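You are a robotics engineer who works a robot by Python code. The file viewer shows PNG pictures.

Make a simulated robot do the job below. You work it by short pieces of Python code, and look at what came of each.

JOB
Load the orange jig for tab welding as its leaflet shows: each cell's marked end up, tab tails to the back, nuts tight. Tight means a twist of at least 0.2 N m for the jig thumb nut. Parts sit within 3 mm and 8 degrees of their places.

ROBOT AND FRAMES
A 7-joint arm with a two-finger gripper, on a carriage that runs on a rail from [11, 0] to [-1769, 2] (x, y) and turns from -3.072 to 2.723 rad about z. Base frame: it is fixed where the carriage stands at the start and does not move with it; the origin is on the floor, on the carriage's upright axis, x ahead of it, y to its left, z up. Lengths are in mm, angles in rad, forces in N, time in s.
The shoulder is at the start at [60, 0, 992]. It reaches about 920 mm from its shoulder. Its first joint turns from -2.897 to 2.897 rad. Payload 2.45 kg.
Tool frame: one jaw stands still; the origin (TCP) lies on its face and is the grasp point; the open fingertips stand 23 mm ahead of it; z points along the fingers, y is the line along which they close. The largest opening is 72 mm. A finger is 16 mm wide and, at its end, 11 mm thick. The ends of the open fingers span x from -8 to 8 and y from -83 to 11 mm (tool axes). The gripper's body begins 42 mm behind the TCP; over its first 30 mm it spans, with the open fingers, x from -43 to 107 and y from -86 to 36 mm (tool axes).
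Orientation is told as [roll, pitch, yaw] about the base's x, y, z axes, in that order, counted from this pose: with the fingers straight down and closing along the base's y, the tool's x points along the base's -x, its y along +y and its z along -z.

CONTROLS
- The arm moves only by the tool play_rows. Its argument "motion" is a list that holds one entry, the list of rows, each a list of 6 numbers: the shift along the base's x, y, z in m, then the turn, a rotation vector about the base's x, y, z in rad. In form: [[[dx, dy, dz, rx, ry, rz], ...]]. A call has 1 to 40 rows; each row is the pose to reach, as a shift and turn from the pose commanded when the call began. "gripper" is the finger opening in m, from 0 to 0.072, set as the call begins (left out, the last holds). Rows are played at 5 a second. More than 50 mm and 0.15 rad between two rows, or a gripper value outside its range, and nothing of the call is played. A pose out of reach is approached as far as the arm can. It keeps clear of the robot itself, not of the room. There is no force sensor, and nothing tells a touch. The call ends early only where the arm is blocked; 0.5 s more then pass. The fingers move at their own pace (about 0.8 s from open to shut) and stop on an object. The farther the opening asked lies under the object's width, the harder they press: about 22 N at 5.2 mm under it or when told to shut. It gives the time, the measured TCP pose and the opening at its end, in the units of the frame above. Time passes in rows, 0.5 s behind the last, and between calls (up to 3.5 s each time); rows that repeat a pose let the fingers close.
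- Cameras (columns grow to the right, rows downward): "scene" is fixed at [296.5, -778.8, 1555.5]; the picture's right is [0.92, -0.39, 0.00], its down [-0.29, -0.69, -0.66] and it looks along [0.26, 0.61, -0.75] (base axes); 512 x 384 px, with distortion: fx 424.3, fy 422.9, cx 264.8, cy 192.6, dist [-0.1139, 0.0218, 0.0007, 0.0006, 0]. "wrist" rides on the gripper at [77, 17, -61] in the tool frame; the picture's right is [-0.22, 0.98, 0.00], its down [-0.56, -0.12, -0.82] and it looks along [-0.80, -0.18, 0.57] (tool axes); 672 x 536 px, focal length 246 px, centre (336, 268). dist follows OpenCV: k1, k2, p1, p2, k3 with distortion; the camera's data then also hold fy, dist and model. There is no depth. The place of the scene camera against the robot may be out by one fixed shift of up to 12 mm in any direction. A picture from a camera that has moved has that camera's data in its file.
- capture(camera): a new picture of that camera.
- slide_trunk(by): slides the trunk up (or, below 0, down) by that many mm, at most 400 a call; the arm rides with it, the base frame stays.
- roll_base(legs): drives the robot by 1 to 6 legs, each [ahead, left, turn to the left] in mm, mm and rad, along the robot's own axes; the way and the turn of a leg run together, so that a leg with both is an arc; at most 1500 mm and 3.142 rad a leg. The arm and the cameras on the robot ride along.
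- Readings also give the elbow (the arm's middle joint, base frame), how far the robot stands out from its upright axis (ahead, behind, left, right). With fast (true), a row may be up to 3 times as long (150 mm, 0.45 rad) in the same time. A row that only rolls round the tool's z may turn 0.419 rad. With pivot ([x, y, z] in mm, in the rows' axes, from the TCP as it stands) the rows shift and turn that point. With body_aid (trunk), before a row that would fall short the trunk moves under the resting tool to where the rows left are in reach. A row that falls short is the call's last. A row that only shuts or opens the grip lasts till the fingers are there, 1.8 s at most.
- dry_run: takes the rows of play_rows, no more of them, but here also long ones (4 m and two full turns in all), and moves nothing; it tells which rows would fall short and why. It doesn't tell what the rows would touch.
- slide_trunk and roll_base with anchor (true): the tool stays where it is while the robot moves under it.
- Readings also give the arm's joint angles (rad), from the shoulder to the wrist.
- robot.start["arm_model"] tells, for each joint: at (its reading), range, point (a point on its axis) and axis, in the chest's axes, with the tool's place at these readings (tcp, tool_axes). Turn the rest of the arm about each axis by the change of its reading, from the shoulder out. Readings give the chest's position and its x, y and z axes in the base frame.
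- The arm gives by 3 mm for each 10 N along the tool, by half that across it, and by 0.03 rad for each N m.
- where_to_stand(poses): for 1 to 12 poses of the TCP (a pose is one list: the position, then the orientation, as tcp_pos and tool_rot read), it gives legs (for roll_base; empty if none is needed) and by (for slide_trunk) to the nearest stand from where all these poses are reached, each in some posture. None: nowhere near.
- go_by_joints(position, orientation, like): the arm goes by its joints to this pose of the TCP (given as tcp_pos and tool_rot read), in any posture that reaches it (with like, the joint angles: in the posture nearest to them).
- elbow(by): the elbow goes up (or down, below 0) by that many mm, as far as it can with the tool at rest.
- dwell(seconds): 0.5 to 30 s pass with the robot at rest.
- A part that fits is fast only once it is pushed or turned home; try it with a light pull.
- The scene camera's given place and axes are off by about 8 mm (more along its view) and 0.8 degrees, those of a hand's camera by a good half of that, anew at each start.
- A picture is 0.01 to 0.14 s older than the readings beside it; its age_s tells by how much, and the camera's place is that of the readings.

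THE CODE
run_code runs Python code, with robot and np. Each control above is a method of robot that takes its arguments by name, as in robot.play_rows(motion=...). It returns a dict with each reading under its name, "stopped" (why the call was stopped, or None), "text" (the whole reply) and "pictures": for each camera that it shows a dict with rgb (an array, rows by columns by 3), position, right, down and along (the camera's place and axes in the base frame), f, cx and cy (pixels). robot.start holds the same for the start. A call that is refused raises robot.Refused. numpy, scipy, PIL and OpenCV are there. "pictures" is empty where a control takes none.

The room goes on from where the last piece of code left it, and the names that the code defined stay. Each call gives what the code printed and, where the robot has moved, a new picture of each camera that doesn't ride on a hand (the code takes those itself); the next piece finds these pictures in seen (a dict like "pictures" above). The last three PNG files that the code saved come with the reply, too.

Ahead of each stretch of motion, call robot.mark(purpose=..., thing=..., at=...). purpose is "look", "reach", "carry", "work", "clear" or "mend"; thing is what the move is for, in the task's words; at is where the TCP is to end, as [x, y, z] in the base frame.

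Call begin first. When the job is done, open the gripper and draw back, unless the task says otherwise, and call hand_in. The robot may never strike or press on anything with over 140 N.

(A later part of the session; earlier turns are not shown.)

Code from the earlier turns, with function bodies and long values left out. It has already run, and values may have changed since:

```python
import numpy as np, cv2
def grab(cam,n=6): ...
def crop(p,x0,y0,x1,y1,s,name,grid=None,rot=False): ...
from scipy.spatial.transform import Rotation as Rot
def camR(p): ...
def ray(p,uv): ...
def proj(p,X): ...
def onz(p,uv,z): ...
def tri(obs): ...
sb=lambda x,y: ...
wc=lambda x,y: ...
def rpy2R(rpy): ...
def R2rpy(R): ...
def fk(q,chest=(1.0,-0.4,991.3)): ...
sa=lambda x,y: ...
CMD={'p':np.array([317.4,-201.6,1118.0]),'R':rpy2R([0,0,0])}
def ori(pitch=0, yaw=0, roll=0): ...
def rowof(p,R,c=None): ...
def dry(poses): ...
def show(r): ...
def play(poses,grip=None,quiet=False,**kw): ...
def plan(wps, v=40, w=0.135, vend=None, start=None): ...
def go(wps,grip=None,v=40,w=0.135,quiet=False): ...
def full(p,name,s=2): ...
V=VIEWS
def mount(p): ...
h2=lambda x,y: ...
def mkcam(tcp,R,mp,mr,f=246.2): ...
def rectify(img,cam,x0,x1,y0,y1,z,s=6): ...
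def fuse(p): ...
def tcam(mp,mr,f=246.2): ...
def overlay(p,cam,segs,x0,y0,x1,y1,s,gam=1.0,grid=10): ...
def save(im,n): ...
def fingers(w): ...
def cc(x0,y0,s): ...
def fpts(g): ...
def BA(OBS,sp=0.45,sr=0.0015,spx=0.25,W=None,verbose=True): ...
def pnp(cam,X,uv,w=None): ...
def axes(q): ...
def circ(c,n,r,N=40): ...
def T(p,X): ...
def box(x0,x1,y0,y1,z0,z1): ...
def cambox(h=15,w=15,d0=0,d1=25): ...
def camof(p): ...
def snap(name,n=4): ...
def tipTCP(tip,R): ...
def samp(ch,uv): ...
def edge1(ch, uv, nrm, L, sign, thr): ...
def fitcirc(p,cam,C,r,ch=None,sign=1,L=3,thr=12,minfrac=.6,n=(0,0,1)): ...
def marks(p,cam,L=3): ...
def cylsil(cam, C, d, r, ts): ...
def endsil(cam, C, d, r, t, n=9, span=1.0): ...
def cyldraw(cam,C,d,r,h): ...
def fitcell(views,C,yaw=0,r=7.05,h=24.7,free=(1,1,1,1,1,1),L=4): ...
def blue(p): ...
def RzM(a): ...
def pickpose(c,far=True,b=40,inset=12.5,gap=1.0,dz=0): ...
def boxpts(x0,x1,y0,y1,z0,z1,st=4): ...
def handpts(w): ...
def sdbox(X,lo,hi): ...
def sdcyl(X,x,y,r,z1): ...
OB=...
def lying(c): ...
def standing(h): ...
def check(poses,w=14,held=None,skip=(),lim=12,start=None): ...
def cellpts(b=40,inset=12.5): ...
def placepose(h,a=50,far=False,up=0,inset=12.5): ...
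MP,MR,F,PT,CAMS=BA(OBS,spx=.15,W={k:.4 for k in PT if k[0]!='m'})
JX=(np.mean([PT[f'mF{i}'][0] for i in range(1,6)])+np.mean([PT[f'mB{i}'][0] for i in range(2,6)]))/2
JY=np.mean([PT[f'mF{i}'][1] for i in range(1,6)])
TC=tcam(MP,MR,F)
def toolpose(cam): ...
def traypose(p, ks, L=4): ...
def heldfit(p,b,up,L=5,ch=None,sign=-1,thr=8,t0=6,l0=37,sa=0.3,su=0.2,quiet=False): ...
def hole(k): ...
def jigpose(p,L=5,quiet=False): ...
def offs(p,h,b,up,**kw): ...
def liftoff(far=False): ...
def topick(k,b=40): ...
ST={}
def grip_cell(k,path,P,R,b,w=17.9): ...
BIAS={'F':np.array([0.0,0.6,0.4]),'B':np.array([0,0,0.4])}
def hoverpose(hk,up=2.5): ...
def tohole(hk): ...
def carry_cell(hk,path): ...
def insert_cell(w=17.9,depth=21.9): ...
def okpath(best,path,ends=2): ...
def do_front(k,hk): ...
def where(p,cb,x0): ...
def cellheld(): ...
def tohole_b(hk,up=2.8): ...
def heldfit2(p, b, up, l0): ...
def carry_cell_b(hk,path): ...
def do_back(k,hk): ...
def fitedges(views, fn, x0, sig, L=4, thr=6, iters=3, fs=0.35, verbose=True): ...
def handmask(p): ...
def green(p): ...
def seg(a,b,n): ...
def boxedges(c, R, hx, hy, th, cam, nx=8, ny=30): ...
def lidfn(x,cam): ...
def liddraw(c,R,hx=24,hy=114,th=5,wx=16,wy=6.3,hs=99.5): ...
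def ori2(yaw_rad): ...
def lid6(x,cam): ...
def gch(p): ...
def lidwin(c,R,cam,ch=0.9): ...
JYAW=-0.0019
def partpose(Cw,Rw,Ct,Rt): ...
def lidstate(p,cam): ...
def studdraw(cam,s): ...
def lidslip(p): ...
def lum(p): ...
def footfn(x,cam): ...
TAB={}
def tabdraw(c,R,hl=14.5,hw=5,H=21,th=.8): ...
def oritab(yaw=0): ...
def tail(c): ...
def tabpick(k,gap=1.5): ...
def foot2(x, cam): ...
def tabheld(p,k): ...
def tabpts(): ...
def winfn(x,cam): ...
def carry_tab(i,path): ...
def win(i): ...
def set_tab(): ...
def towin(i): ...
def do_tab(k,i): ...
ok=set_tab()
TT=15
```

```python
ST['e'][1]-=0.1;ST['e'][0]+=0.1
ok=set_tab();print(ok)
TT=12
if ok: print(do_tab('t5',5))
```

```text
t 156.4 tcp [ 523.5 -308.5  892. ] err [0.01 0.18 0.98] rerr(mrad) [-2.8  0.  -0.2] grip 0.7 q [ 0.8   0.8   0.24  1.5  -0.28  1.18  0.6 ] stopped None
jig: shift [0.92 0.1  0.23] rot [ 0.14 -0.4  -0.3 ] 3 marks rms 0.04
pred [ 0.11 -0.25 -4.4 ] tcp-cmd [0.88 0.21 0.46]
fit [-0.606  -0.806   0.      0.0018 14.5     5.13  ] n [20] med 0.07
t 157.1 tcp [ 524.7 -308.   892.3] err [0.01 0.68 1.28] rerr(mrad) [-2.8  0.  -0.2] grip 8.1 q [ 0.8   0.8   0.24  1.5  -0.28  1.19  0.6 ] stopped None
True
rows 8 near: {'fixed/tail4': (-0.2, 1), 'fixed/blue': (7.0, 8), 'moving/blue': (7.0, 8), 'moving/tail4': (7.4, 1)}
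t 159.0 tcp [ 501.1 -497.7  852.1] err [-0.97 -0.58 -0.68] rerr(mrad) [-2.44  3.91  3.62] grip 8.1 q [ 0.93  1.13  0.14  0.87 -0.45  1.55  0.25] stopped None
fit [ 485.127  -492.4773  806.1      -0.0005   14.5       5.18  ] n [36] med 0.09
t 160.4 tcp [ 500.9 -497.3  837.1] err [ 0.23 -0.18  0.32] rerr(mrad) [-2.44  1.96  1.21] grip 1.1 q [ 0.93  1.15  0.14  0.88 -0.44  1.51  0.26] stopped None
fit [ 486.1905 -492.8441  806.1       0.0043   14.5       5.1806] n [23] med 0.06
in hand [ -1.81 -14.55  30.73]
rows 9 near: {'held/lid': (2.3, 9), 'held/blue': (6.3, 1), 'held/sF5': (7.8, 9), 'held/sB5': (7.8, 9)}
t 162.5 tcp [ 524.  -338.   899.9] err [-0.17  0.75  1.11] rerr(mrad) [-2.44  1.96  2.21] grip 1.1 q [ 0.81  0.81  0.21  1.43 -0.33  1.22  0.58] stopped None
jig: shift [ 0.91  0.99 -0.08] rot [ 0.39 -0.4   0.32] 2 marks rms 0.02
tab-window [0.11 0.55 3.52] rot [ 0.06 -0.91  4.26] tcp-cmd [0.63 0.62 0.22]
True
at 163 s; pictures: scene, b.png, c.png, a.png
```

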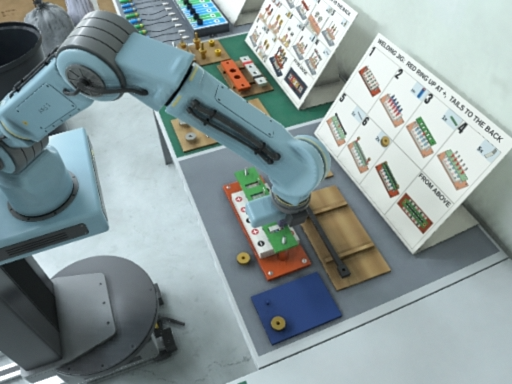

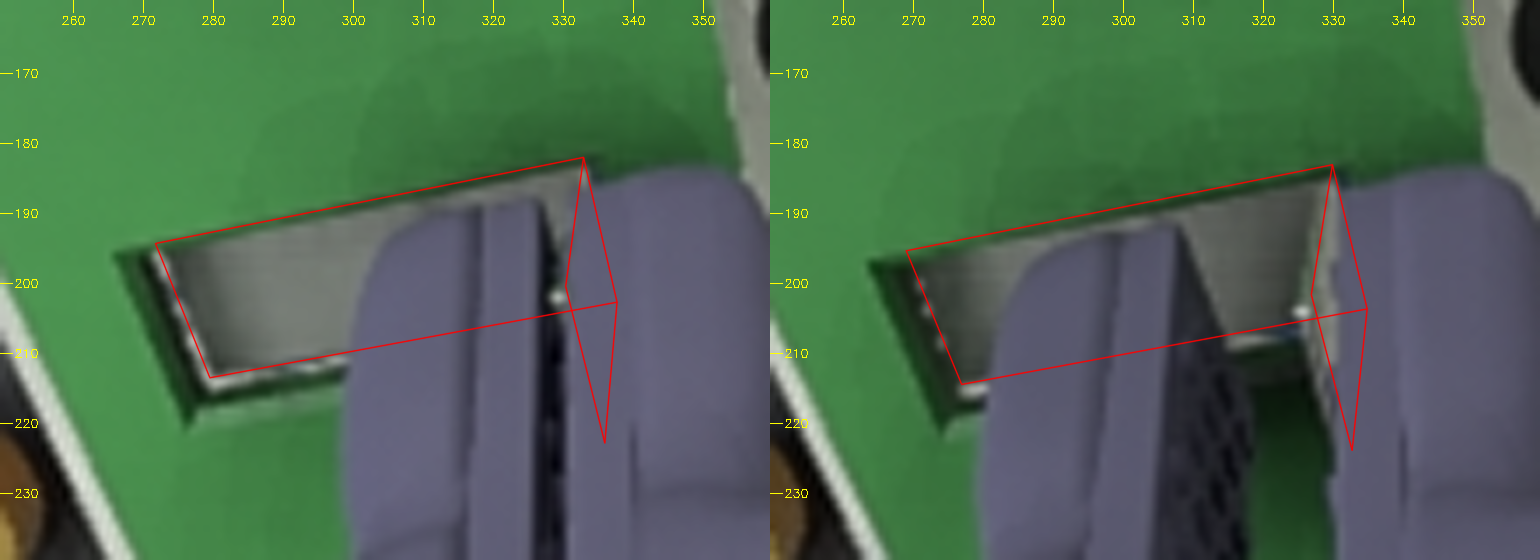

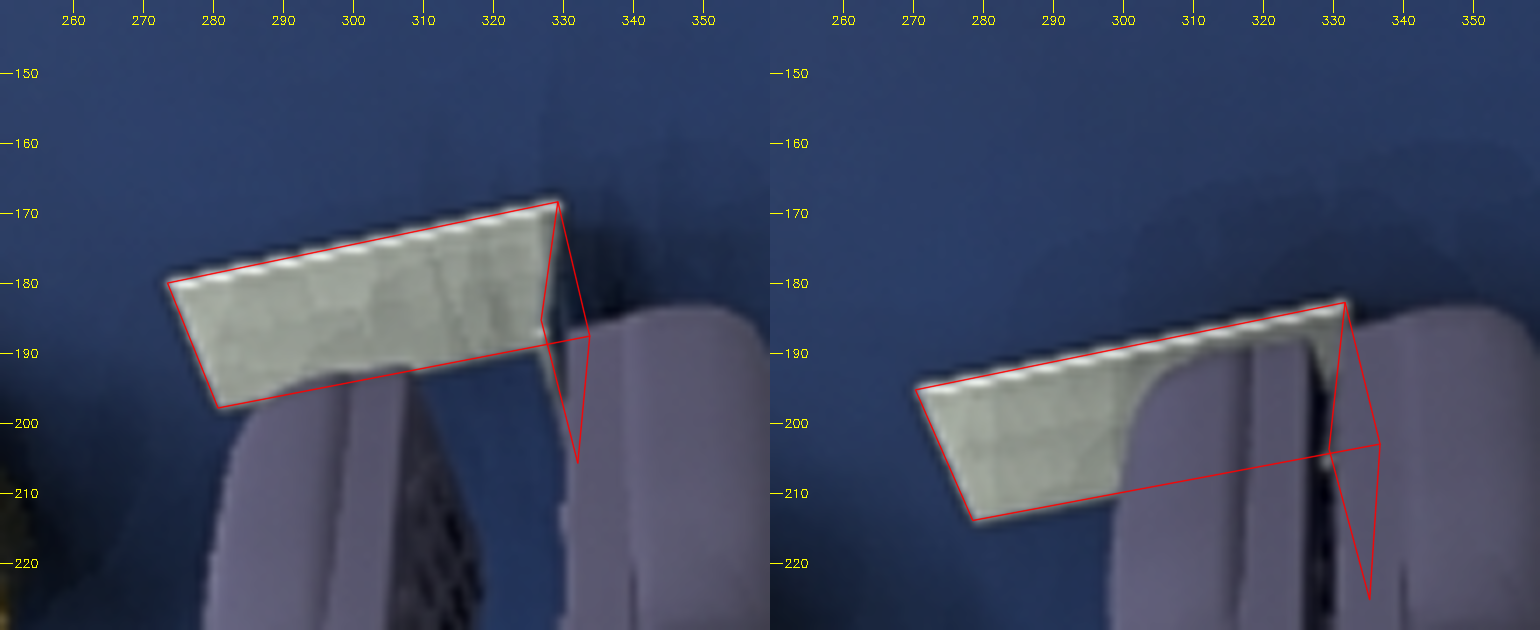

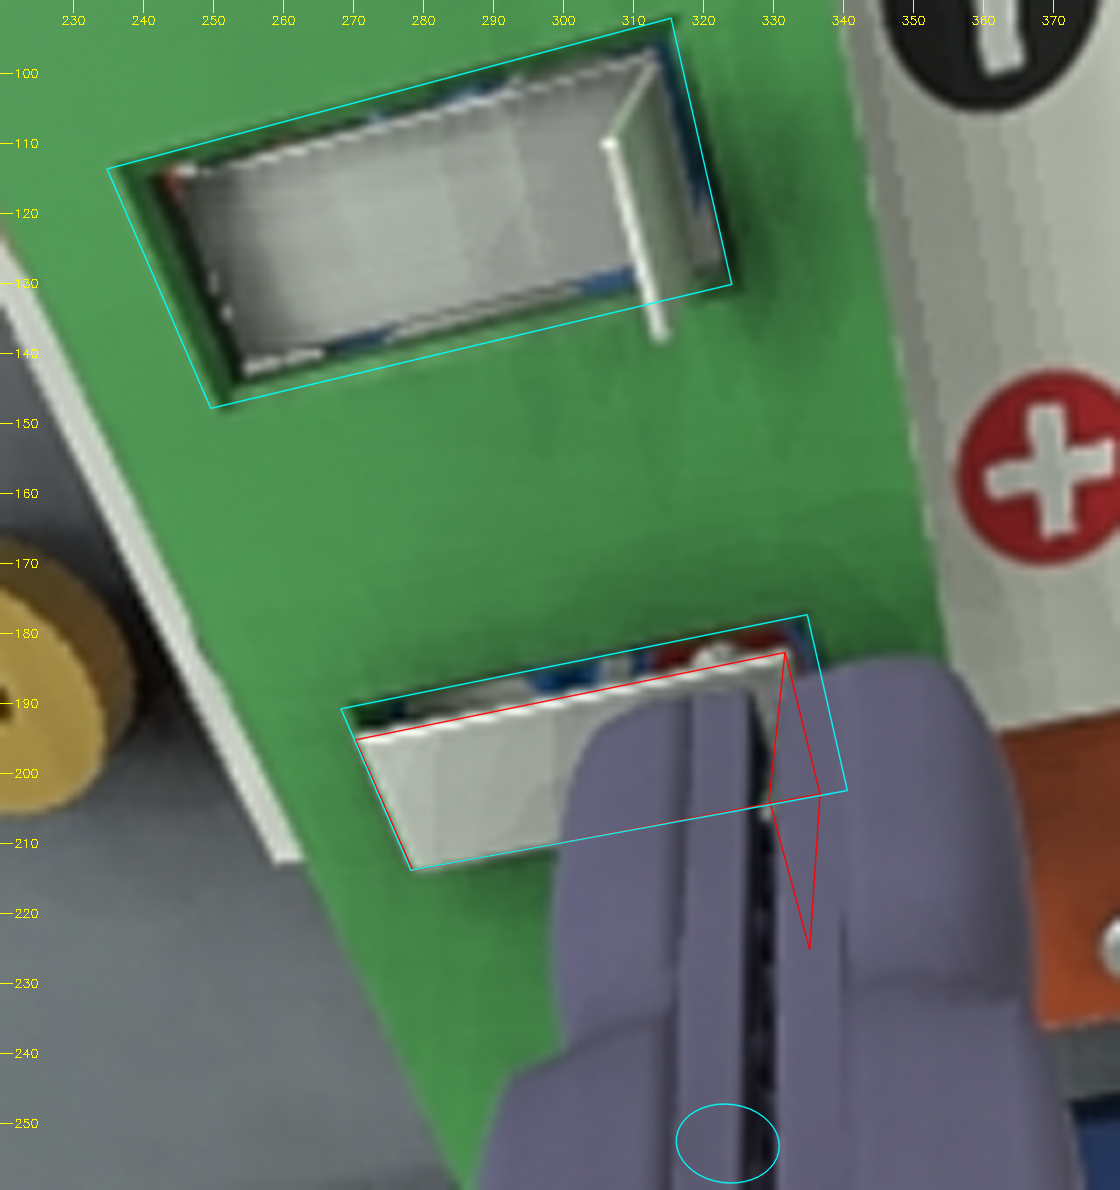

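```python
ST['e'][1]-=0.1
ok=set_tab();print(ok)
def bardraw(c,R,hw=5,H=10,pw=9,p0=87.5,p1=111.5):
    S=box(-hw,hw,-p0,p0,-H,0)+box(-pw,pw,p0,p1,-H,0)+box(-pw,pw,-p1,-p0,-H,0)+[circ([0,s*99.45,0],[0,0,1],4.2) for s in (1,-1)]
    return [s@R.T+c for s in S]
BAR=np.array([605.0,-352.8,828.8,-0.0354])
ims=[]
for v,w in (('b0',(440,270,600,340)),('m3',(450,345,610,415)),('v3',(100,150,260,220))):
    ims.append(overlay(V[v],V[v]['cam'],bardraw(BAR[:3],RzM(BAR[3])),*w,7,gam=.5))
save(np.vstack(ims),'a.png')
ims=[]
for v,w in (('hF5',(165,130,325,190)),('v7',(50,160,210,220)),('l3',(360,240,520,300))):
    ims.append(overlay(V[v],V[v]['cam'],bardraw(BAR[:3],RzM(BAR[3])),*w,8,gam=.5))
save(np.vstack(ims),'c.png')
```

```text
t 163.4 tcp [ 523.1 -339.4  891.2] err [-0.96 -0.19  0.34] rerr(mrad) [-2.44  3.91  2.62] grip 1.1 q [ 0.81  0.82  0.21  1.44 -0.32  1.2   0.58] stopped None
jig: shift [0.63 0.57 0.07] rot [ 0.23 -0.3  -0.16] 2 marks rms 0.01
pred [-0.36 -0.4  -4.18] tcp-cmd [0.33 0.13 0.41]
fit [ 0.0572 -0.7414  0.     -0.0149 14.5     5.13  ] n [21] med 0.10
t 164.1 tcp [ 524.9 -337.9  892.3] err [-0.36  1.31  1.44] rerr(mrad) [-2.44  3.91  2.62] grip 7.8 q [ 0.81  0.82  0.21  1.43 -0.32  1.2   0.58] stopped None
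True
at 164 s; pictures: scene, b.png, a.png, c.png
```

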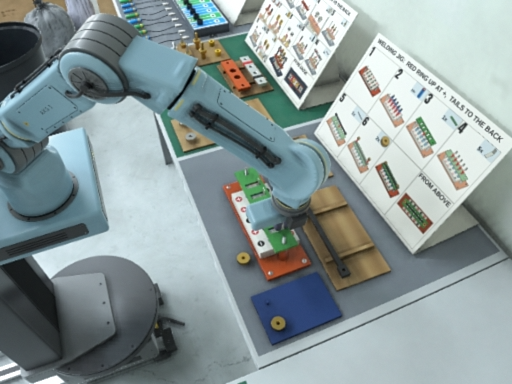

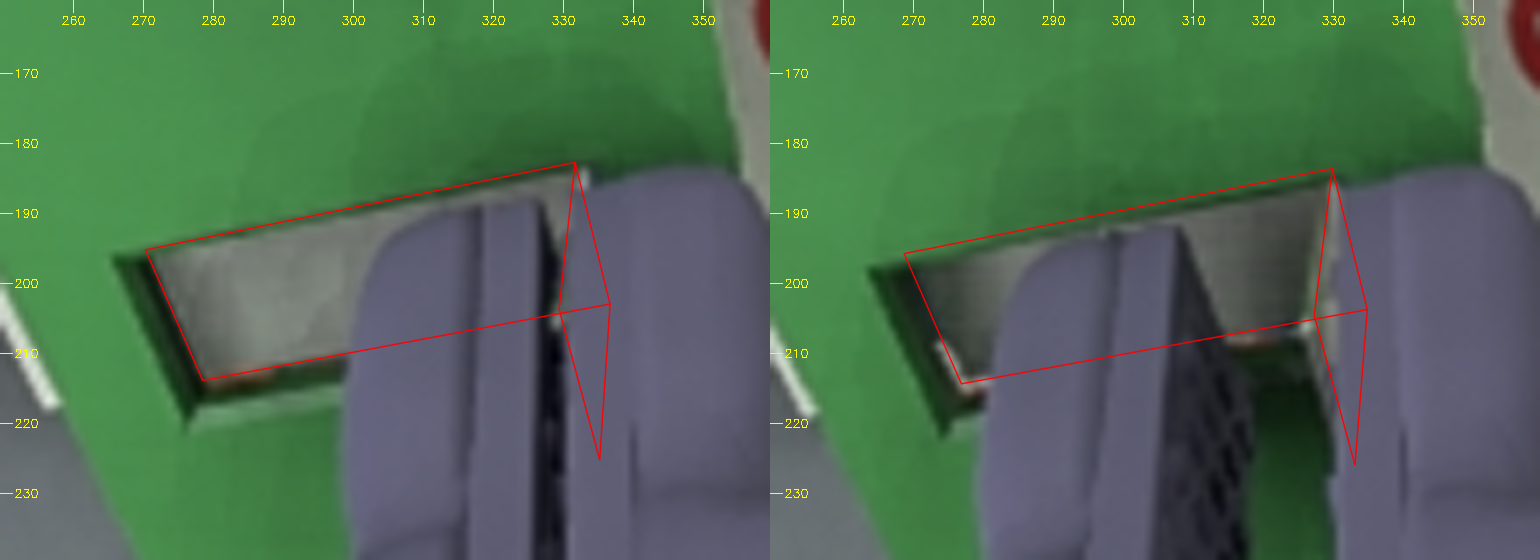

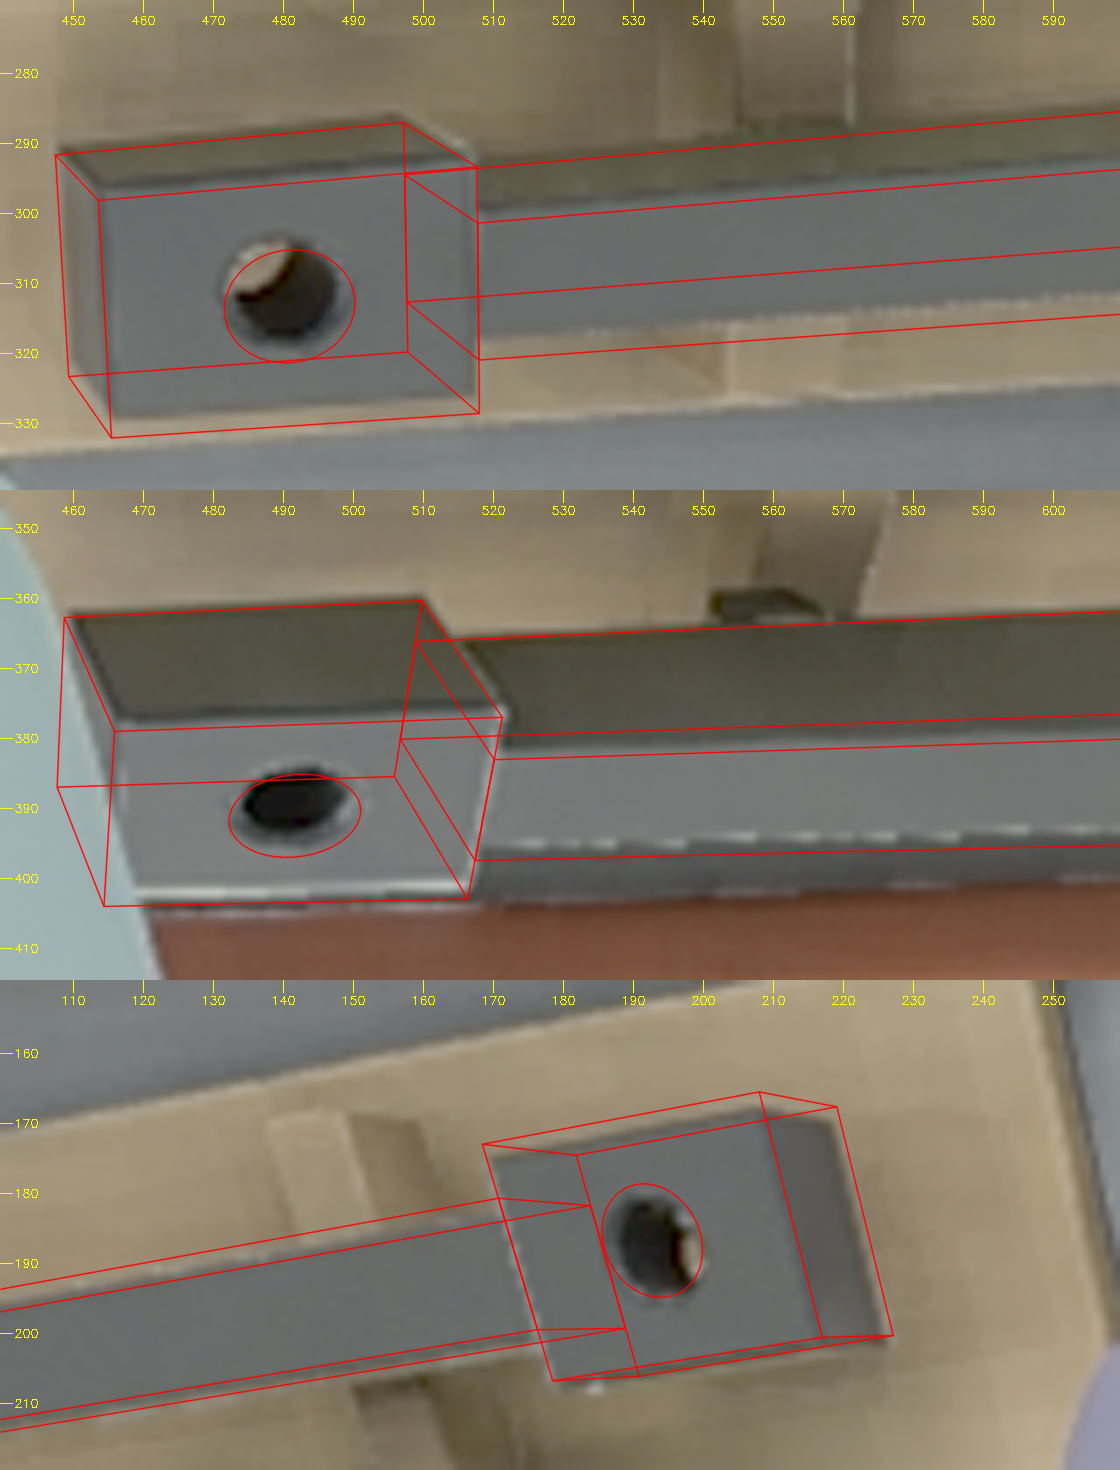

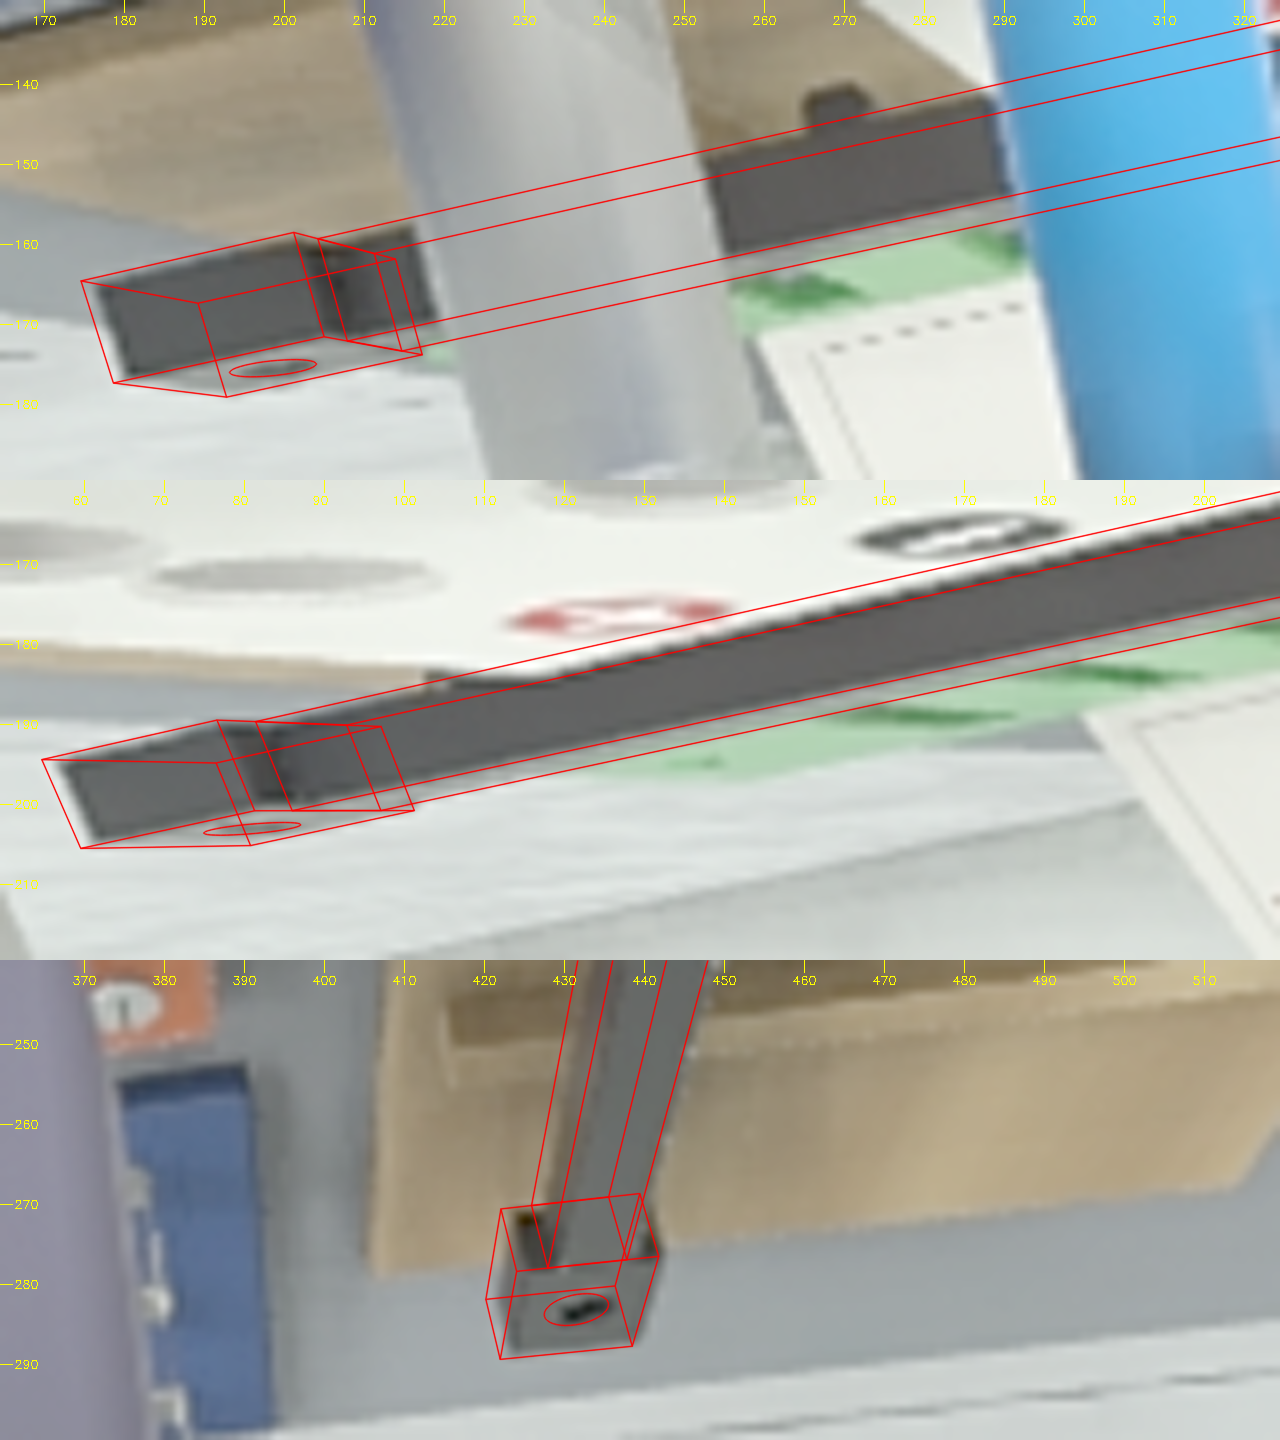

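```python
def dark(p): return -(p['rgb'][...,0].astype(float)*.7+p['rgb'][...,1]*.3)
def barfn(x,cam,R=None):
    c=x[:3];R=RzM(x[3]) if R is None else R;hw,H,pw,p1=x[4:8]
    a=boxedges(c,R,hw,84,H,cam,ny=40);out=[[q[:80] for q in a]]
    for s in (1,-1):
        b=boxedges(c+R@[0,s*99.45,0],R,pw,p1-99.45,H,cam,nx=6,ny=8);keep=np.r_[0:16,(16 if s==1 else 22)+np.arange(6)]
        out.append([q[keep] for q in b])
    return [np.vstack([o[j] for o in out]) for j in range(3)]
for v in ('l1','l2'): V[v]['cam']=camof(V[v])
vs=['b0','m3','v3','v4','v2','l1','l2','l3','l5','m4']
V['l5']['cam']=jigpose(V['l5'],quiet=True)
BAR=fitedges([(V[v]['cam'],dark(V[v]),handmask(V[v])) for v in vs],barfn,[605.5,-352.8,828.4,-.0354,4.9,9.5,8.8,111.3],[1,1,1,.01,.5,1,.5,1],L=3,thr=4)
ims=[]
for v,w in (('b0',(440,270,600,340)),('v3',(100,150,260,220)),('l1',(160,260,320,330))):
    ims.append(overlay(V[v],V[v]['cam'],bardraw(BAR[:3],RzM(BAR[3]),BAR[4],BAR[5],BAR[6],198.9-BAR[7],BAR[7]),*w,7,gam=.5))
save(np.vstack(ims),'a.png')
```

```text
fit [ 606.0133 -353.4677  827.623    -0.0355    5.1425    7.7927    9.3577  112.2456] n [52, 33, 48, 20, 73, 46, 37, 121, 118, 26] med 0.25
at 164 s; pictures: a.png
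```

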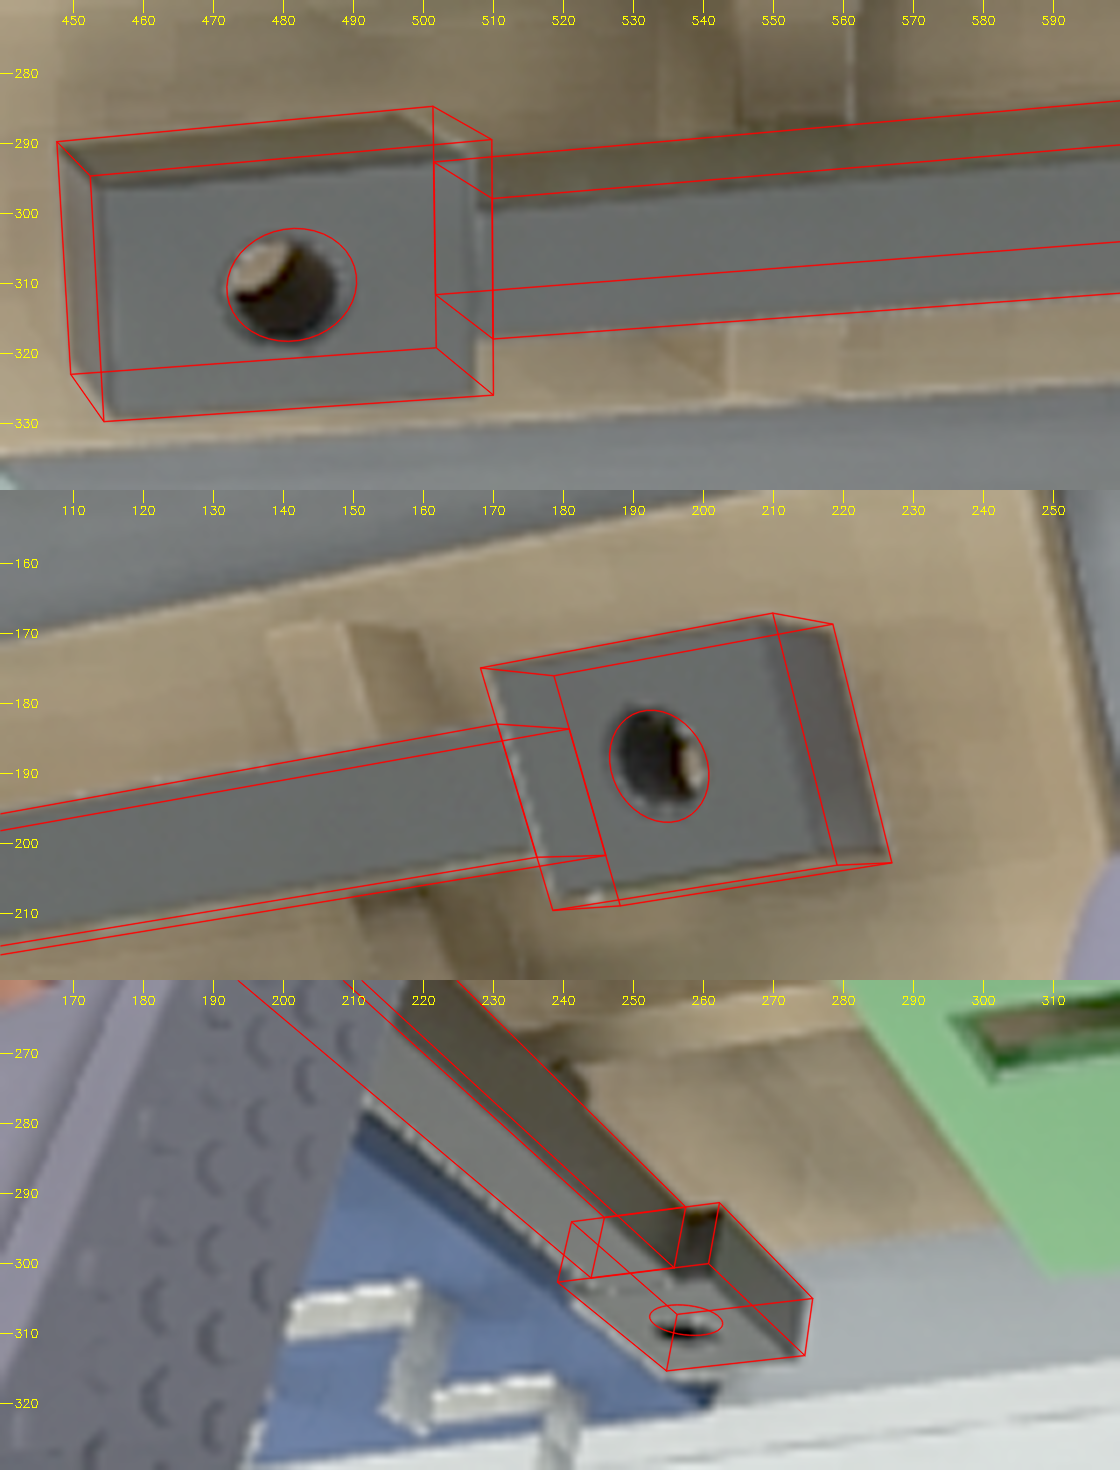

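```python
B0=cc(440,270,7);M3=cc(450,345,7);V3=cc(100,150,7);L1=cc(160,260,7);L3=cc(360,240,8);F5=cc(165,130,8);V7=cc(50,160,8)
C=lambda v:V[v]['cam']
h1=tri([(C('b0'),B0(284,292)),(C('m3'),M3(297,315)),(C('v3'),V3(655,262)),(C('v2'),h2(616,505))]);print('hole1',h1)
h2_=tri([(C('l1'),L1(682,345)),(C('l3'),L3(583,349)),(C('hF5'),F5(275,369)),(C('v7'),V7(255,349)),(C('v2'),h2(275,545))]);print('hole2',h2_)
print('top far-x +y',tri([(C('b0'),B0(100,188)),(C('m3'),M3(119,232)),(C('v3'),V3(825,362))]))
print('top far-x -y',tri([(C('b0'),B0(476,160)),(C('m3'),M3(507,220)),(C('v3'),V3(560,402))]))
print('top near-x -y',tri([(C('b0'),B0(477,395)),(C('m3'),M3(470,403)),(C('v3'),V3(491,177))]))
print('top near-x +y',tri([(C('b0'),B0(112,418)),(C('v3'),V3(763,127))]))
print('bottom far-x +y',tri([(C('b0'),B0(62,152)),(C('m3'),M3(68,121)),(C('v3'),V3(885,362))]))
print(np.linalg.norm(h1[0]-h2_[0]),(h1[0]+h2_[0])/2,np.arctan2(-(h1[0]-h2_[0])[0],(h1[0]-h2_[0])[1]))
```

```text
hole1 (array([ 608.66, -253.61,  827.76]), [0.43, 0.43, 0.28, 0.61])
hole2 (array([ 602.04, -452.56,  828.64]), [0.36, 0.45, 0.24, 0.17, 0.83])
top far-x +y (array([ 618.4 , -242.03,  828.29]), [0.18, 0.18, 0.17])
top far-x -y (array([ 617.24, -265.95,  828.17]), [0.05, 0.32, 0.3])
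top near-x -y (array([ 600.28, -264.85,  828.94]), [0.25, 0.26, 0.28])
top near-x +y (array([ 600.93, -241.52,  827.97]), [0.08, 0.08])
bottom far-x +y (array([ 618.31, -242.2 ,  818.89]), [0.19, 0.28, 0.26])
199.06699250479514 [ 605.35 -353.09  828.2 ] -0.0332557765654269
at 164 s; pictures: none, as the robot has not moved
```

```python
BAR=np.array([605.55,-353.2,828.3,-0.0345]);BH=9.4
Rb=ori2(BAR[3]);GO=16.0
Pb=tipTCP(BAR[:3]+RzM(BAR[3])@[5+1.6,GO,-BH+1.3],Rb)
P0=CMD['p'].copy()
path=plan([(P0+[1.5,-1,17],CMD['R']),((575,-337,908),ori2(-.02)),(Pb+[0,0,22],Rb)],v=36)
OB.pop('bar',None)
best=check(path,w=17,lim=8)
robot.mark(purpose='reach',thing='black bar',at=list(Pb))
r=play(path,grip=17)
p=snap('c0');cam=camof(p);p['cam']=cam
def bard(c,R): return bardraw(c,R,5,BH,8.8,87.55,111.35)
save(overlay(p,cam,bard(BAR[:3],RzM(BAR[3])),100,0,460,340,4,gam=.6),'a.png')
ims=[rectify(V[v]['rgb'],V[v]['cam'],585,650,-315,-275,815,8) for v in ('b0','m3','v3','c0')]
save(np.hstack(ims),'b.png')
```

```text
rows 5 near: {'fixed/tail5': (0.4, 1), 'moving/tail5': (5.7, 2), 'fixed/lid': (7.3, 1), 'moving/lid': (7.3, 1)}
t 165.6 tcp [ 612.3 -336.3  864.9] err [-0.4   1.14 -0.3 ] rerr(mrad) [ 0.94 -2.03  6.3 ] grip 17.0 q [ 0.59  0.96  0.09  1.19 -0.4   1.16  0.79] stopped None
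at 166 s; pictures: scene, a.png, b.png
```

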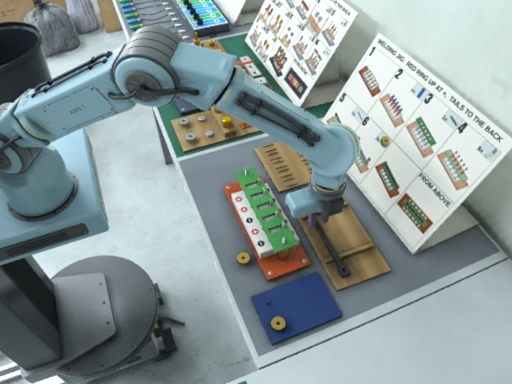

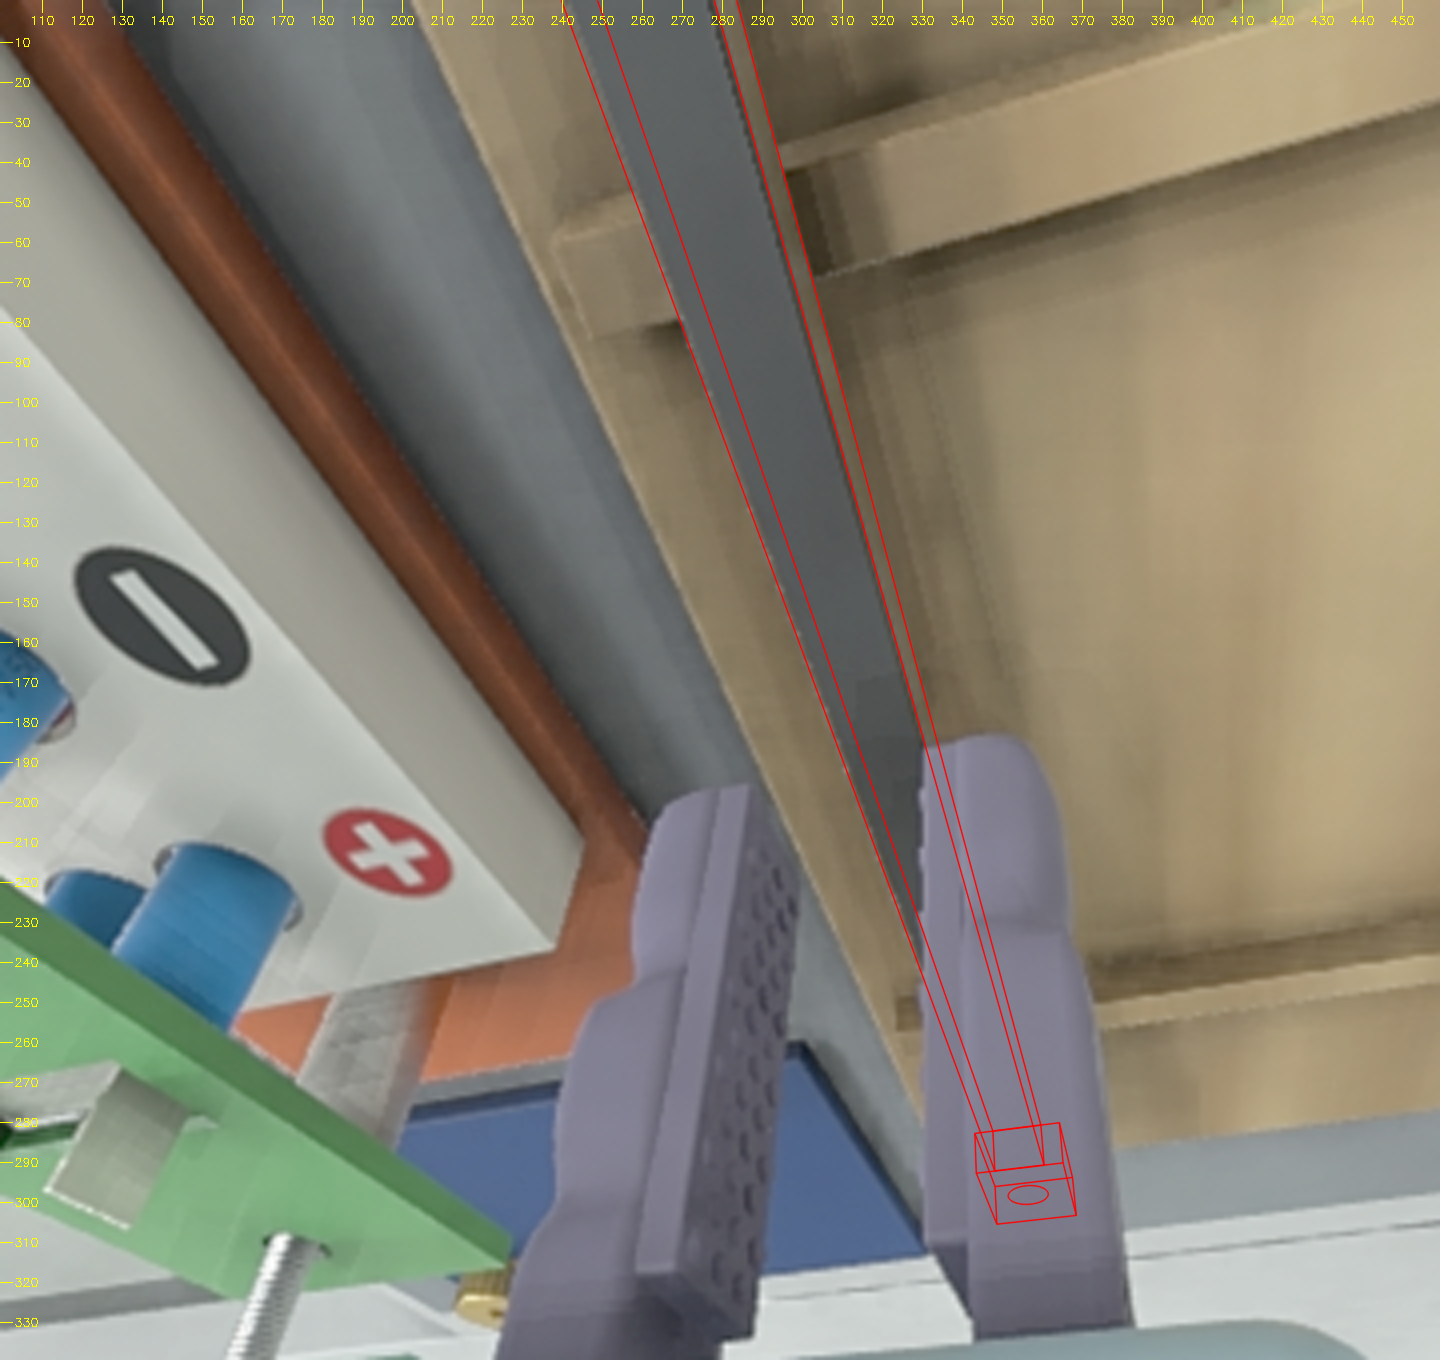

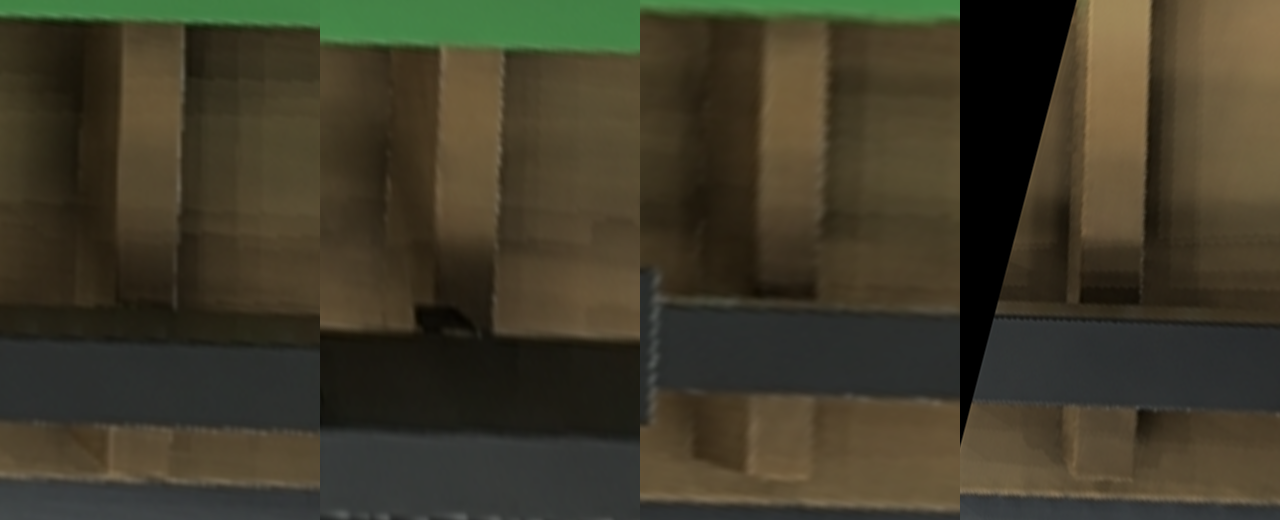

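```python
cam=jigpose(V['c0']);print(toolpose(cam)[0]-CMD['p'])
Pb2=Pb+[0,-0.8,-0.2];Rb2=RzM(-0.003)@Rb
r=play([(Pb2+[0,0,12],Rb2),(Pb2+[0,0,4],Rb2),(Pb2,Rb2)],quiet=True)
r=play([(Pb2+[-1.5,0,0],Rb2)],grip=0)
p=snap('c1');cam=jigpose(p);p['cam']=cam;t,R=toolpose(cam);print('tcp-cmd',t-CMD['p'])
ims=[rectify(V[v]['rgb'],V[v]['cam'],585,650,-315,-275,815,8) for v in ('b0','m3','v3','c1')]
save(np.hstack(ims),'b.png')
def barside(x,cam):
    R=RzM(x[3]);X=[];Tn=[];O=[]
    for s in (1,-1):
        u,tt=seg([s*4.95,-20,0],[s*4.95,75,0],50);X.append(u);Tn.append(tt);O.append(np.tile([s,0,0],(50,1)))
    return np.vstack(X)@R.T+x[:3],np.vstack(Tn)@R.T,np.vstack(O)@R.T
def neutral(p):
    a=p['rgb'].astype(float);return a[...,2]-a[...,0]*1.3
o=fitedges([(cam,neutral(p),handmask(p))],barside,BAR,[1,0,0,.01],L=4,thr=1.5)
BHc=R.T@(o[:3]-t);BHR=R.T@RzM(o[3]);print('in hand',BHc,Rot.from_matrix(ori(0,-90)@BHR).as_rotvec()*1e3)
save(overlay(p,TC,bard(BHc,BHR),100,0,460,340,4,gam=.6),'a.png')
```

```text
jig: shift [0.44 0.32 0.16] rot [ 1.05 -0.02  0.2 ] 3 marks rms 0.04
[ 0.45  0.66 -0.05]
t 167.0 tcp [ 610.2 -337.3  842.9] err [-1.    0.94 -0.1 ] rerr(mrad) [ 1.89 -3.07  0.29] grip 9.2 q [ 0.59  0.99  0.09  1.2  -0.39  1.11  0.81] stopped None
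jig: shift [ 1.13  0.67 -0.2 ] rot [ 0.2  -0.19  0.06] 2 marks rms 0.03
tcp-cmd [ 0.57  0.87 -0.29]
fit [ 606.7541 -353.2     828.3      -0.0331] n [51] med 0.21
in hand [-16.03  -4.43  14.39] [-0.71  1.93  5.57]
at 167 s; pictures: scene, b.png, a.png
```

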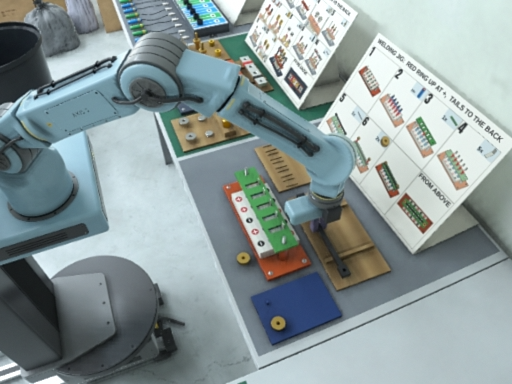

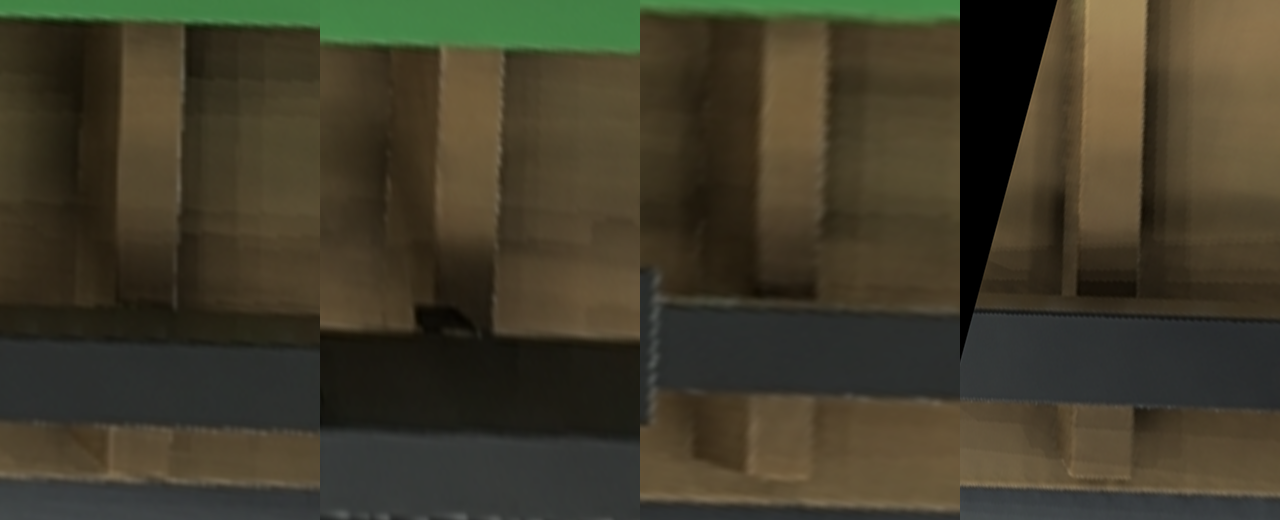

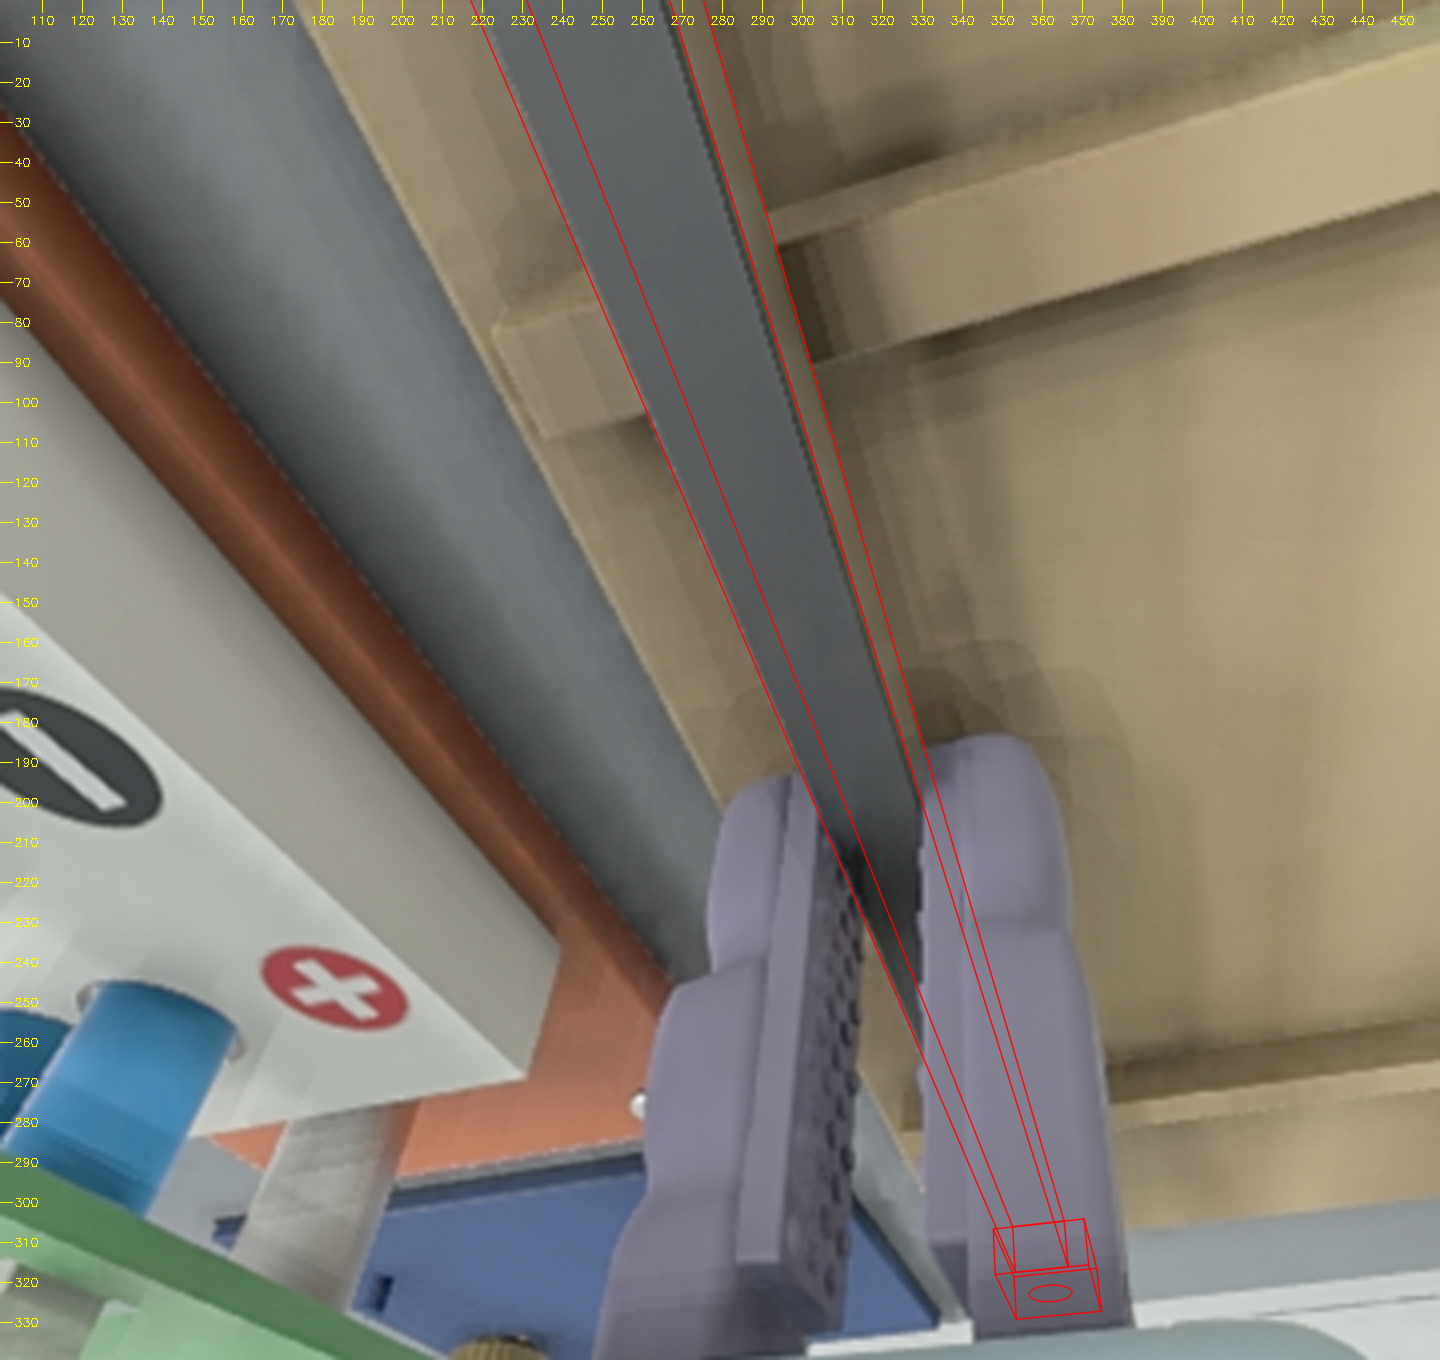

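```python
STUD=[np.array([JX+.19*s,JY+99.45*s,885.0]) for s in (1,-1)]
Rh=ori2(JYAW-0.003)
Ph=np.array([JX,JY,885+4+BH])-Rh@BHc-[0.5,0.1,0.4]
barpts=np.vstack([boxpts(-5,5,-88,88,-BH-4,0),boxpts(-9,9,88,111.5,-BH,0),boxpts(-9,9,-111.5,-88,-BH,0)])@BHR.T+BHc
P=CMD['p'].copy()
path=plan([(P+[-1,0,30],CMD['R']),((588,-305,920),ori2(-.025)),((540,-265,930),Rh),(Ph+[0,0,12],Rh)],v=32)+[(Ph+[0,0,4],Rh),(Ph,Rh)]
best=check(path,w=10,held=barpts,lim=15)
robot.mark(purpose='carry',thing='black bar',at=list(Ph-[0,0,24]))
r=play(path)
p=snap('c2');cam=jigpose(p);p['cam']=cam
def barheld(p,x0=None):
    def fn(x,cam):
        R=Rot.from_rotvec([0,x[2],x[1]]).as_matrix()@BHR;c=BHc+[0,x[0],0]
        X=[];Tn=[];O=[]
        for s,z in ((-1,0),(1,-BH)):
            u,tt=seg([s*(4.95+x[3]),-20,z],[s*(4.95+x[3]),75,z],60);X.append(u);Tn.append(tt);O.append(np.tile([s,0,0],(60,1)))
        return np.vstack(X)@R.T+c,np.vstack(Tn)@R.T,np.vstack(O)@R.T
    x=fitedges([(TC,-p['rgb'][...,1].astype(float),handmask(p))],fn,[0,0,0,0],[.5,.01,.002,.3],L=4,thr=4)
    return BHc+[0,x[0],0],Rot.from_rotvec([0,x[2],x[1]]).as_matrix()@BHR
def barstate(p,cam):
    c,Rr=barheld(p);t,R=toolpose(cam);C=t+R@c;Rw=R@Rr
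    print('tcp-cmd',t-CMD['p'],'centre',C-[JX,JY,0],'rot',Rot.from_matrix(Rw).as_rotvec()*1e3)
    e=[C+Rw@[0,99.45*s,-BH]-st for s,st in zip((1,-1),STUD)];print('hole-stud',e[0],e[1]);return e,C,Rw
e,Cw,Rw=barstate(p,cam)
segs=bard(Cw,Rw)+[(circ(PT[k],[0,0,1],7.2),(0,255,255)) for k in PT if k[0]=='m']+[(circ(s,[0,0,1],3),(255,255,0)) for s in STUD]
save(overlay(p,cam,segs,100,0,460,340,4),'a.png')
```

```text
rows 9 near: {'held/stud1': (2.5, 9), 'held/stud2': (2.7, 9), 'fixed/tail3': (10.5, 9), 'fixed/tail2': (10.7, 9), 'held/tail5': (11.1, 9), 'held/tail3': (11.2, 9), 'held/tail4': (11.2, 9), 'held/tail1': (11.3, 9), 'held/tail2': (11.3, 9), 'palm/tail5': (11.6, 1), 'palm/tail4': (14.6, 1)}
t 169.3 tcp [ 513.5 -254.1  914.4] err [-0.68  0.47  2.01] rerr(mrad) [ 0.01  2.   -1.3 ] grip 8.6 q [ 0.59  0.62  0.11  1.75 -0.33  0.9   0.91] stopped None
jig: shift [ 0.93  0.34 -0.41] rot [ 1.02 -0.4  -0.71] 4 marks rms 0.04
fit [-0.0559  0.0025  0.0006 -0.1182] n [61] med 0.07
tcp-cmd [0.71 0.27 0.29] centre [  0.11   0.2  898.27] rot [ 1.21  2.22 -4.16]
hole-stud [0.31 0.21 3.99] [-0.14  0.22  3.75]
at 169 s; pictures: scene, a.png
```

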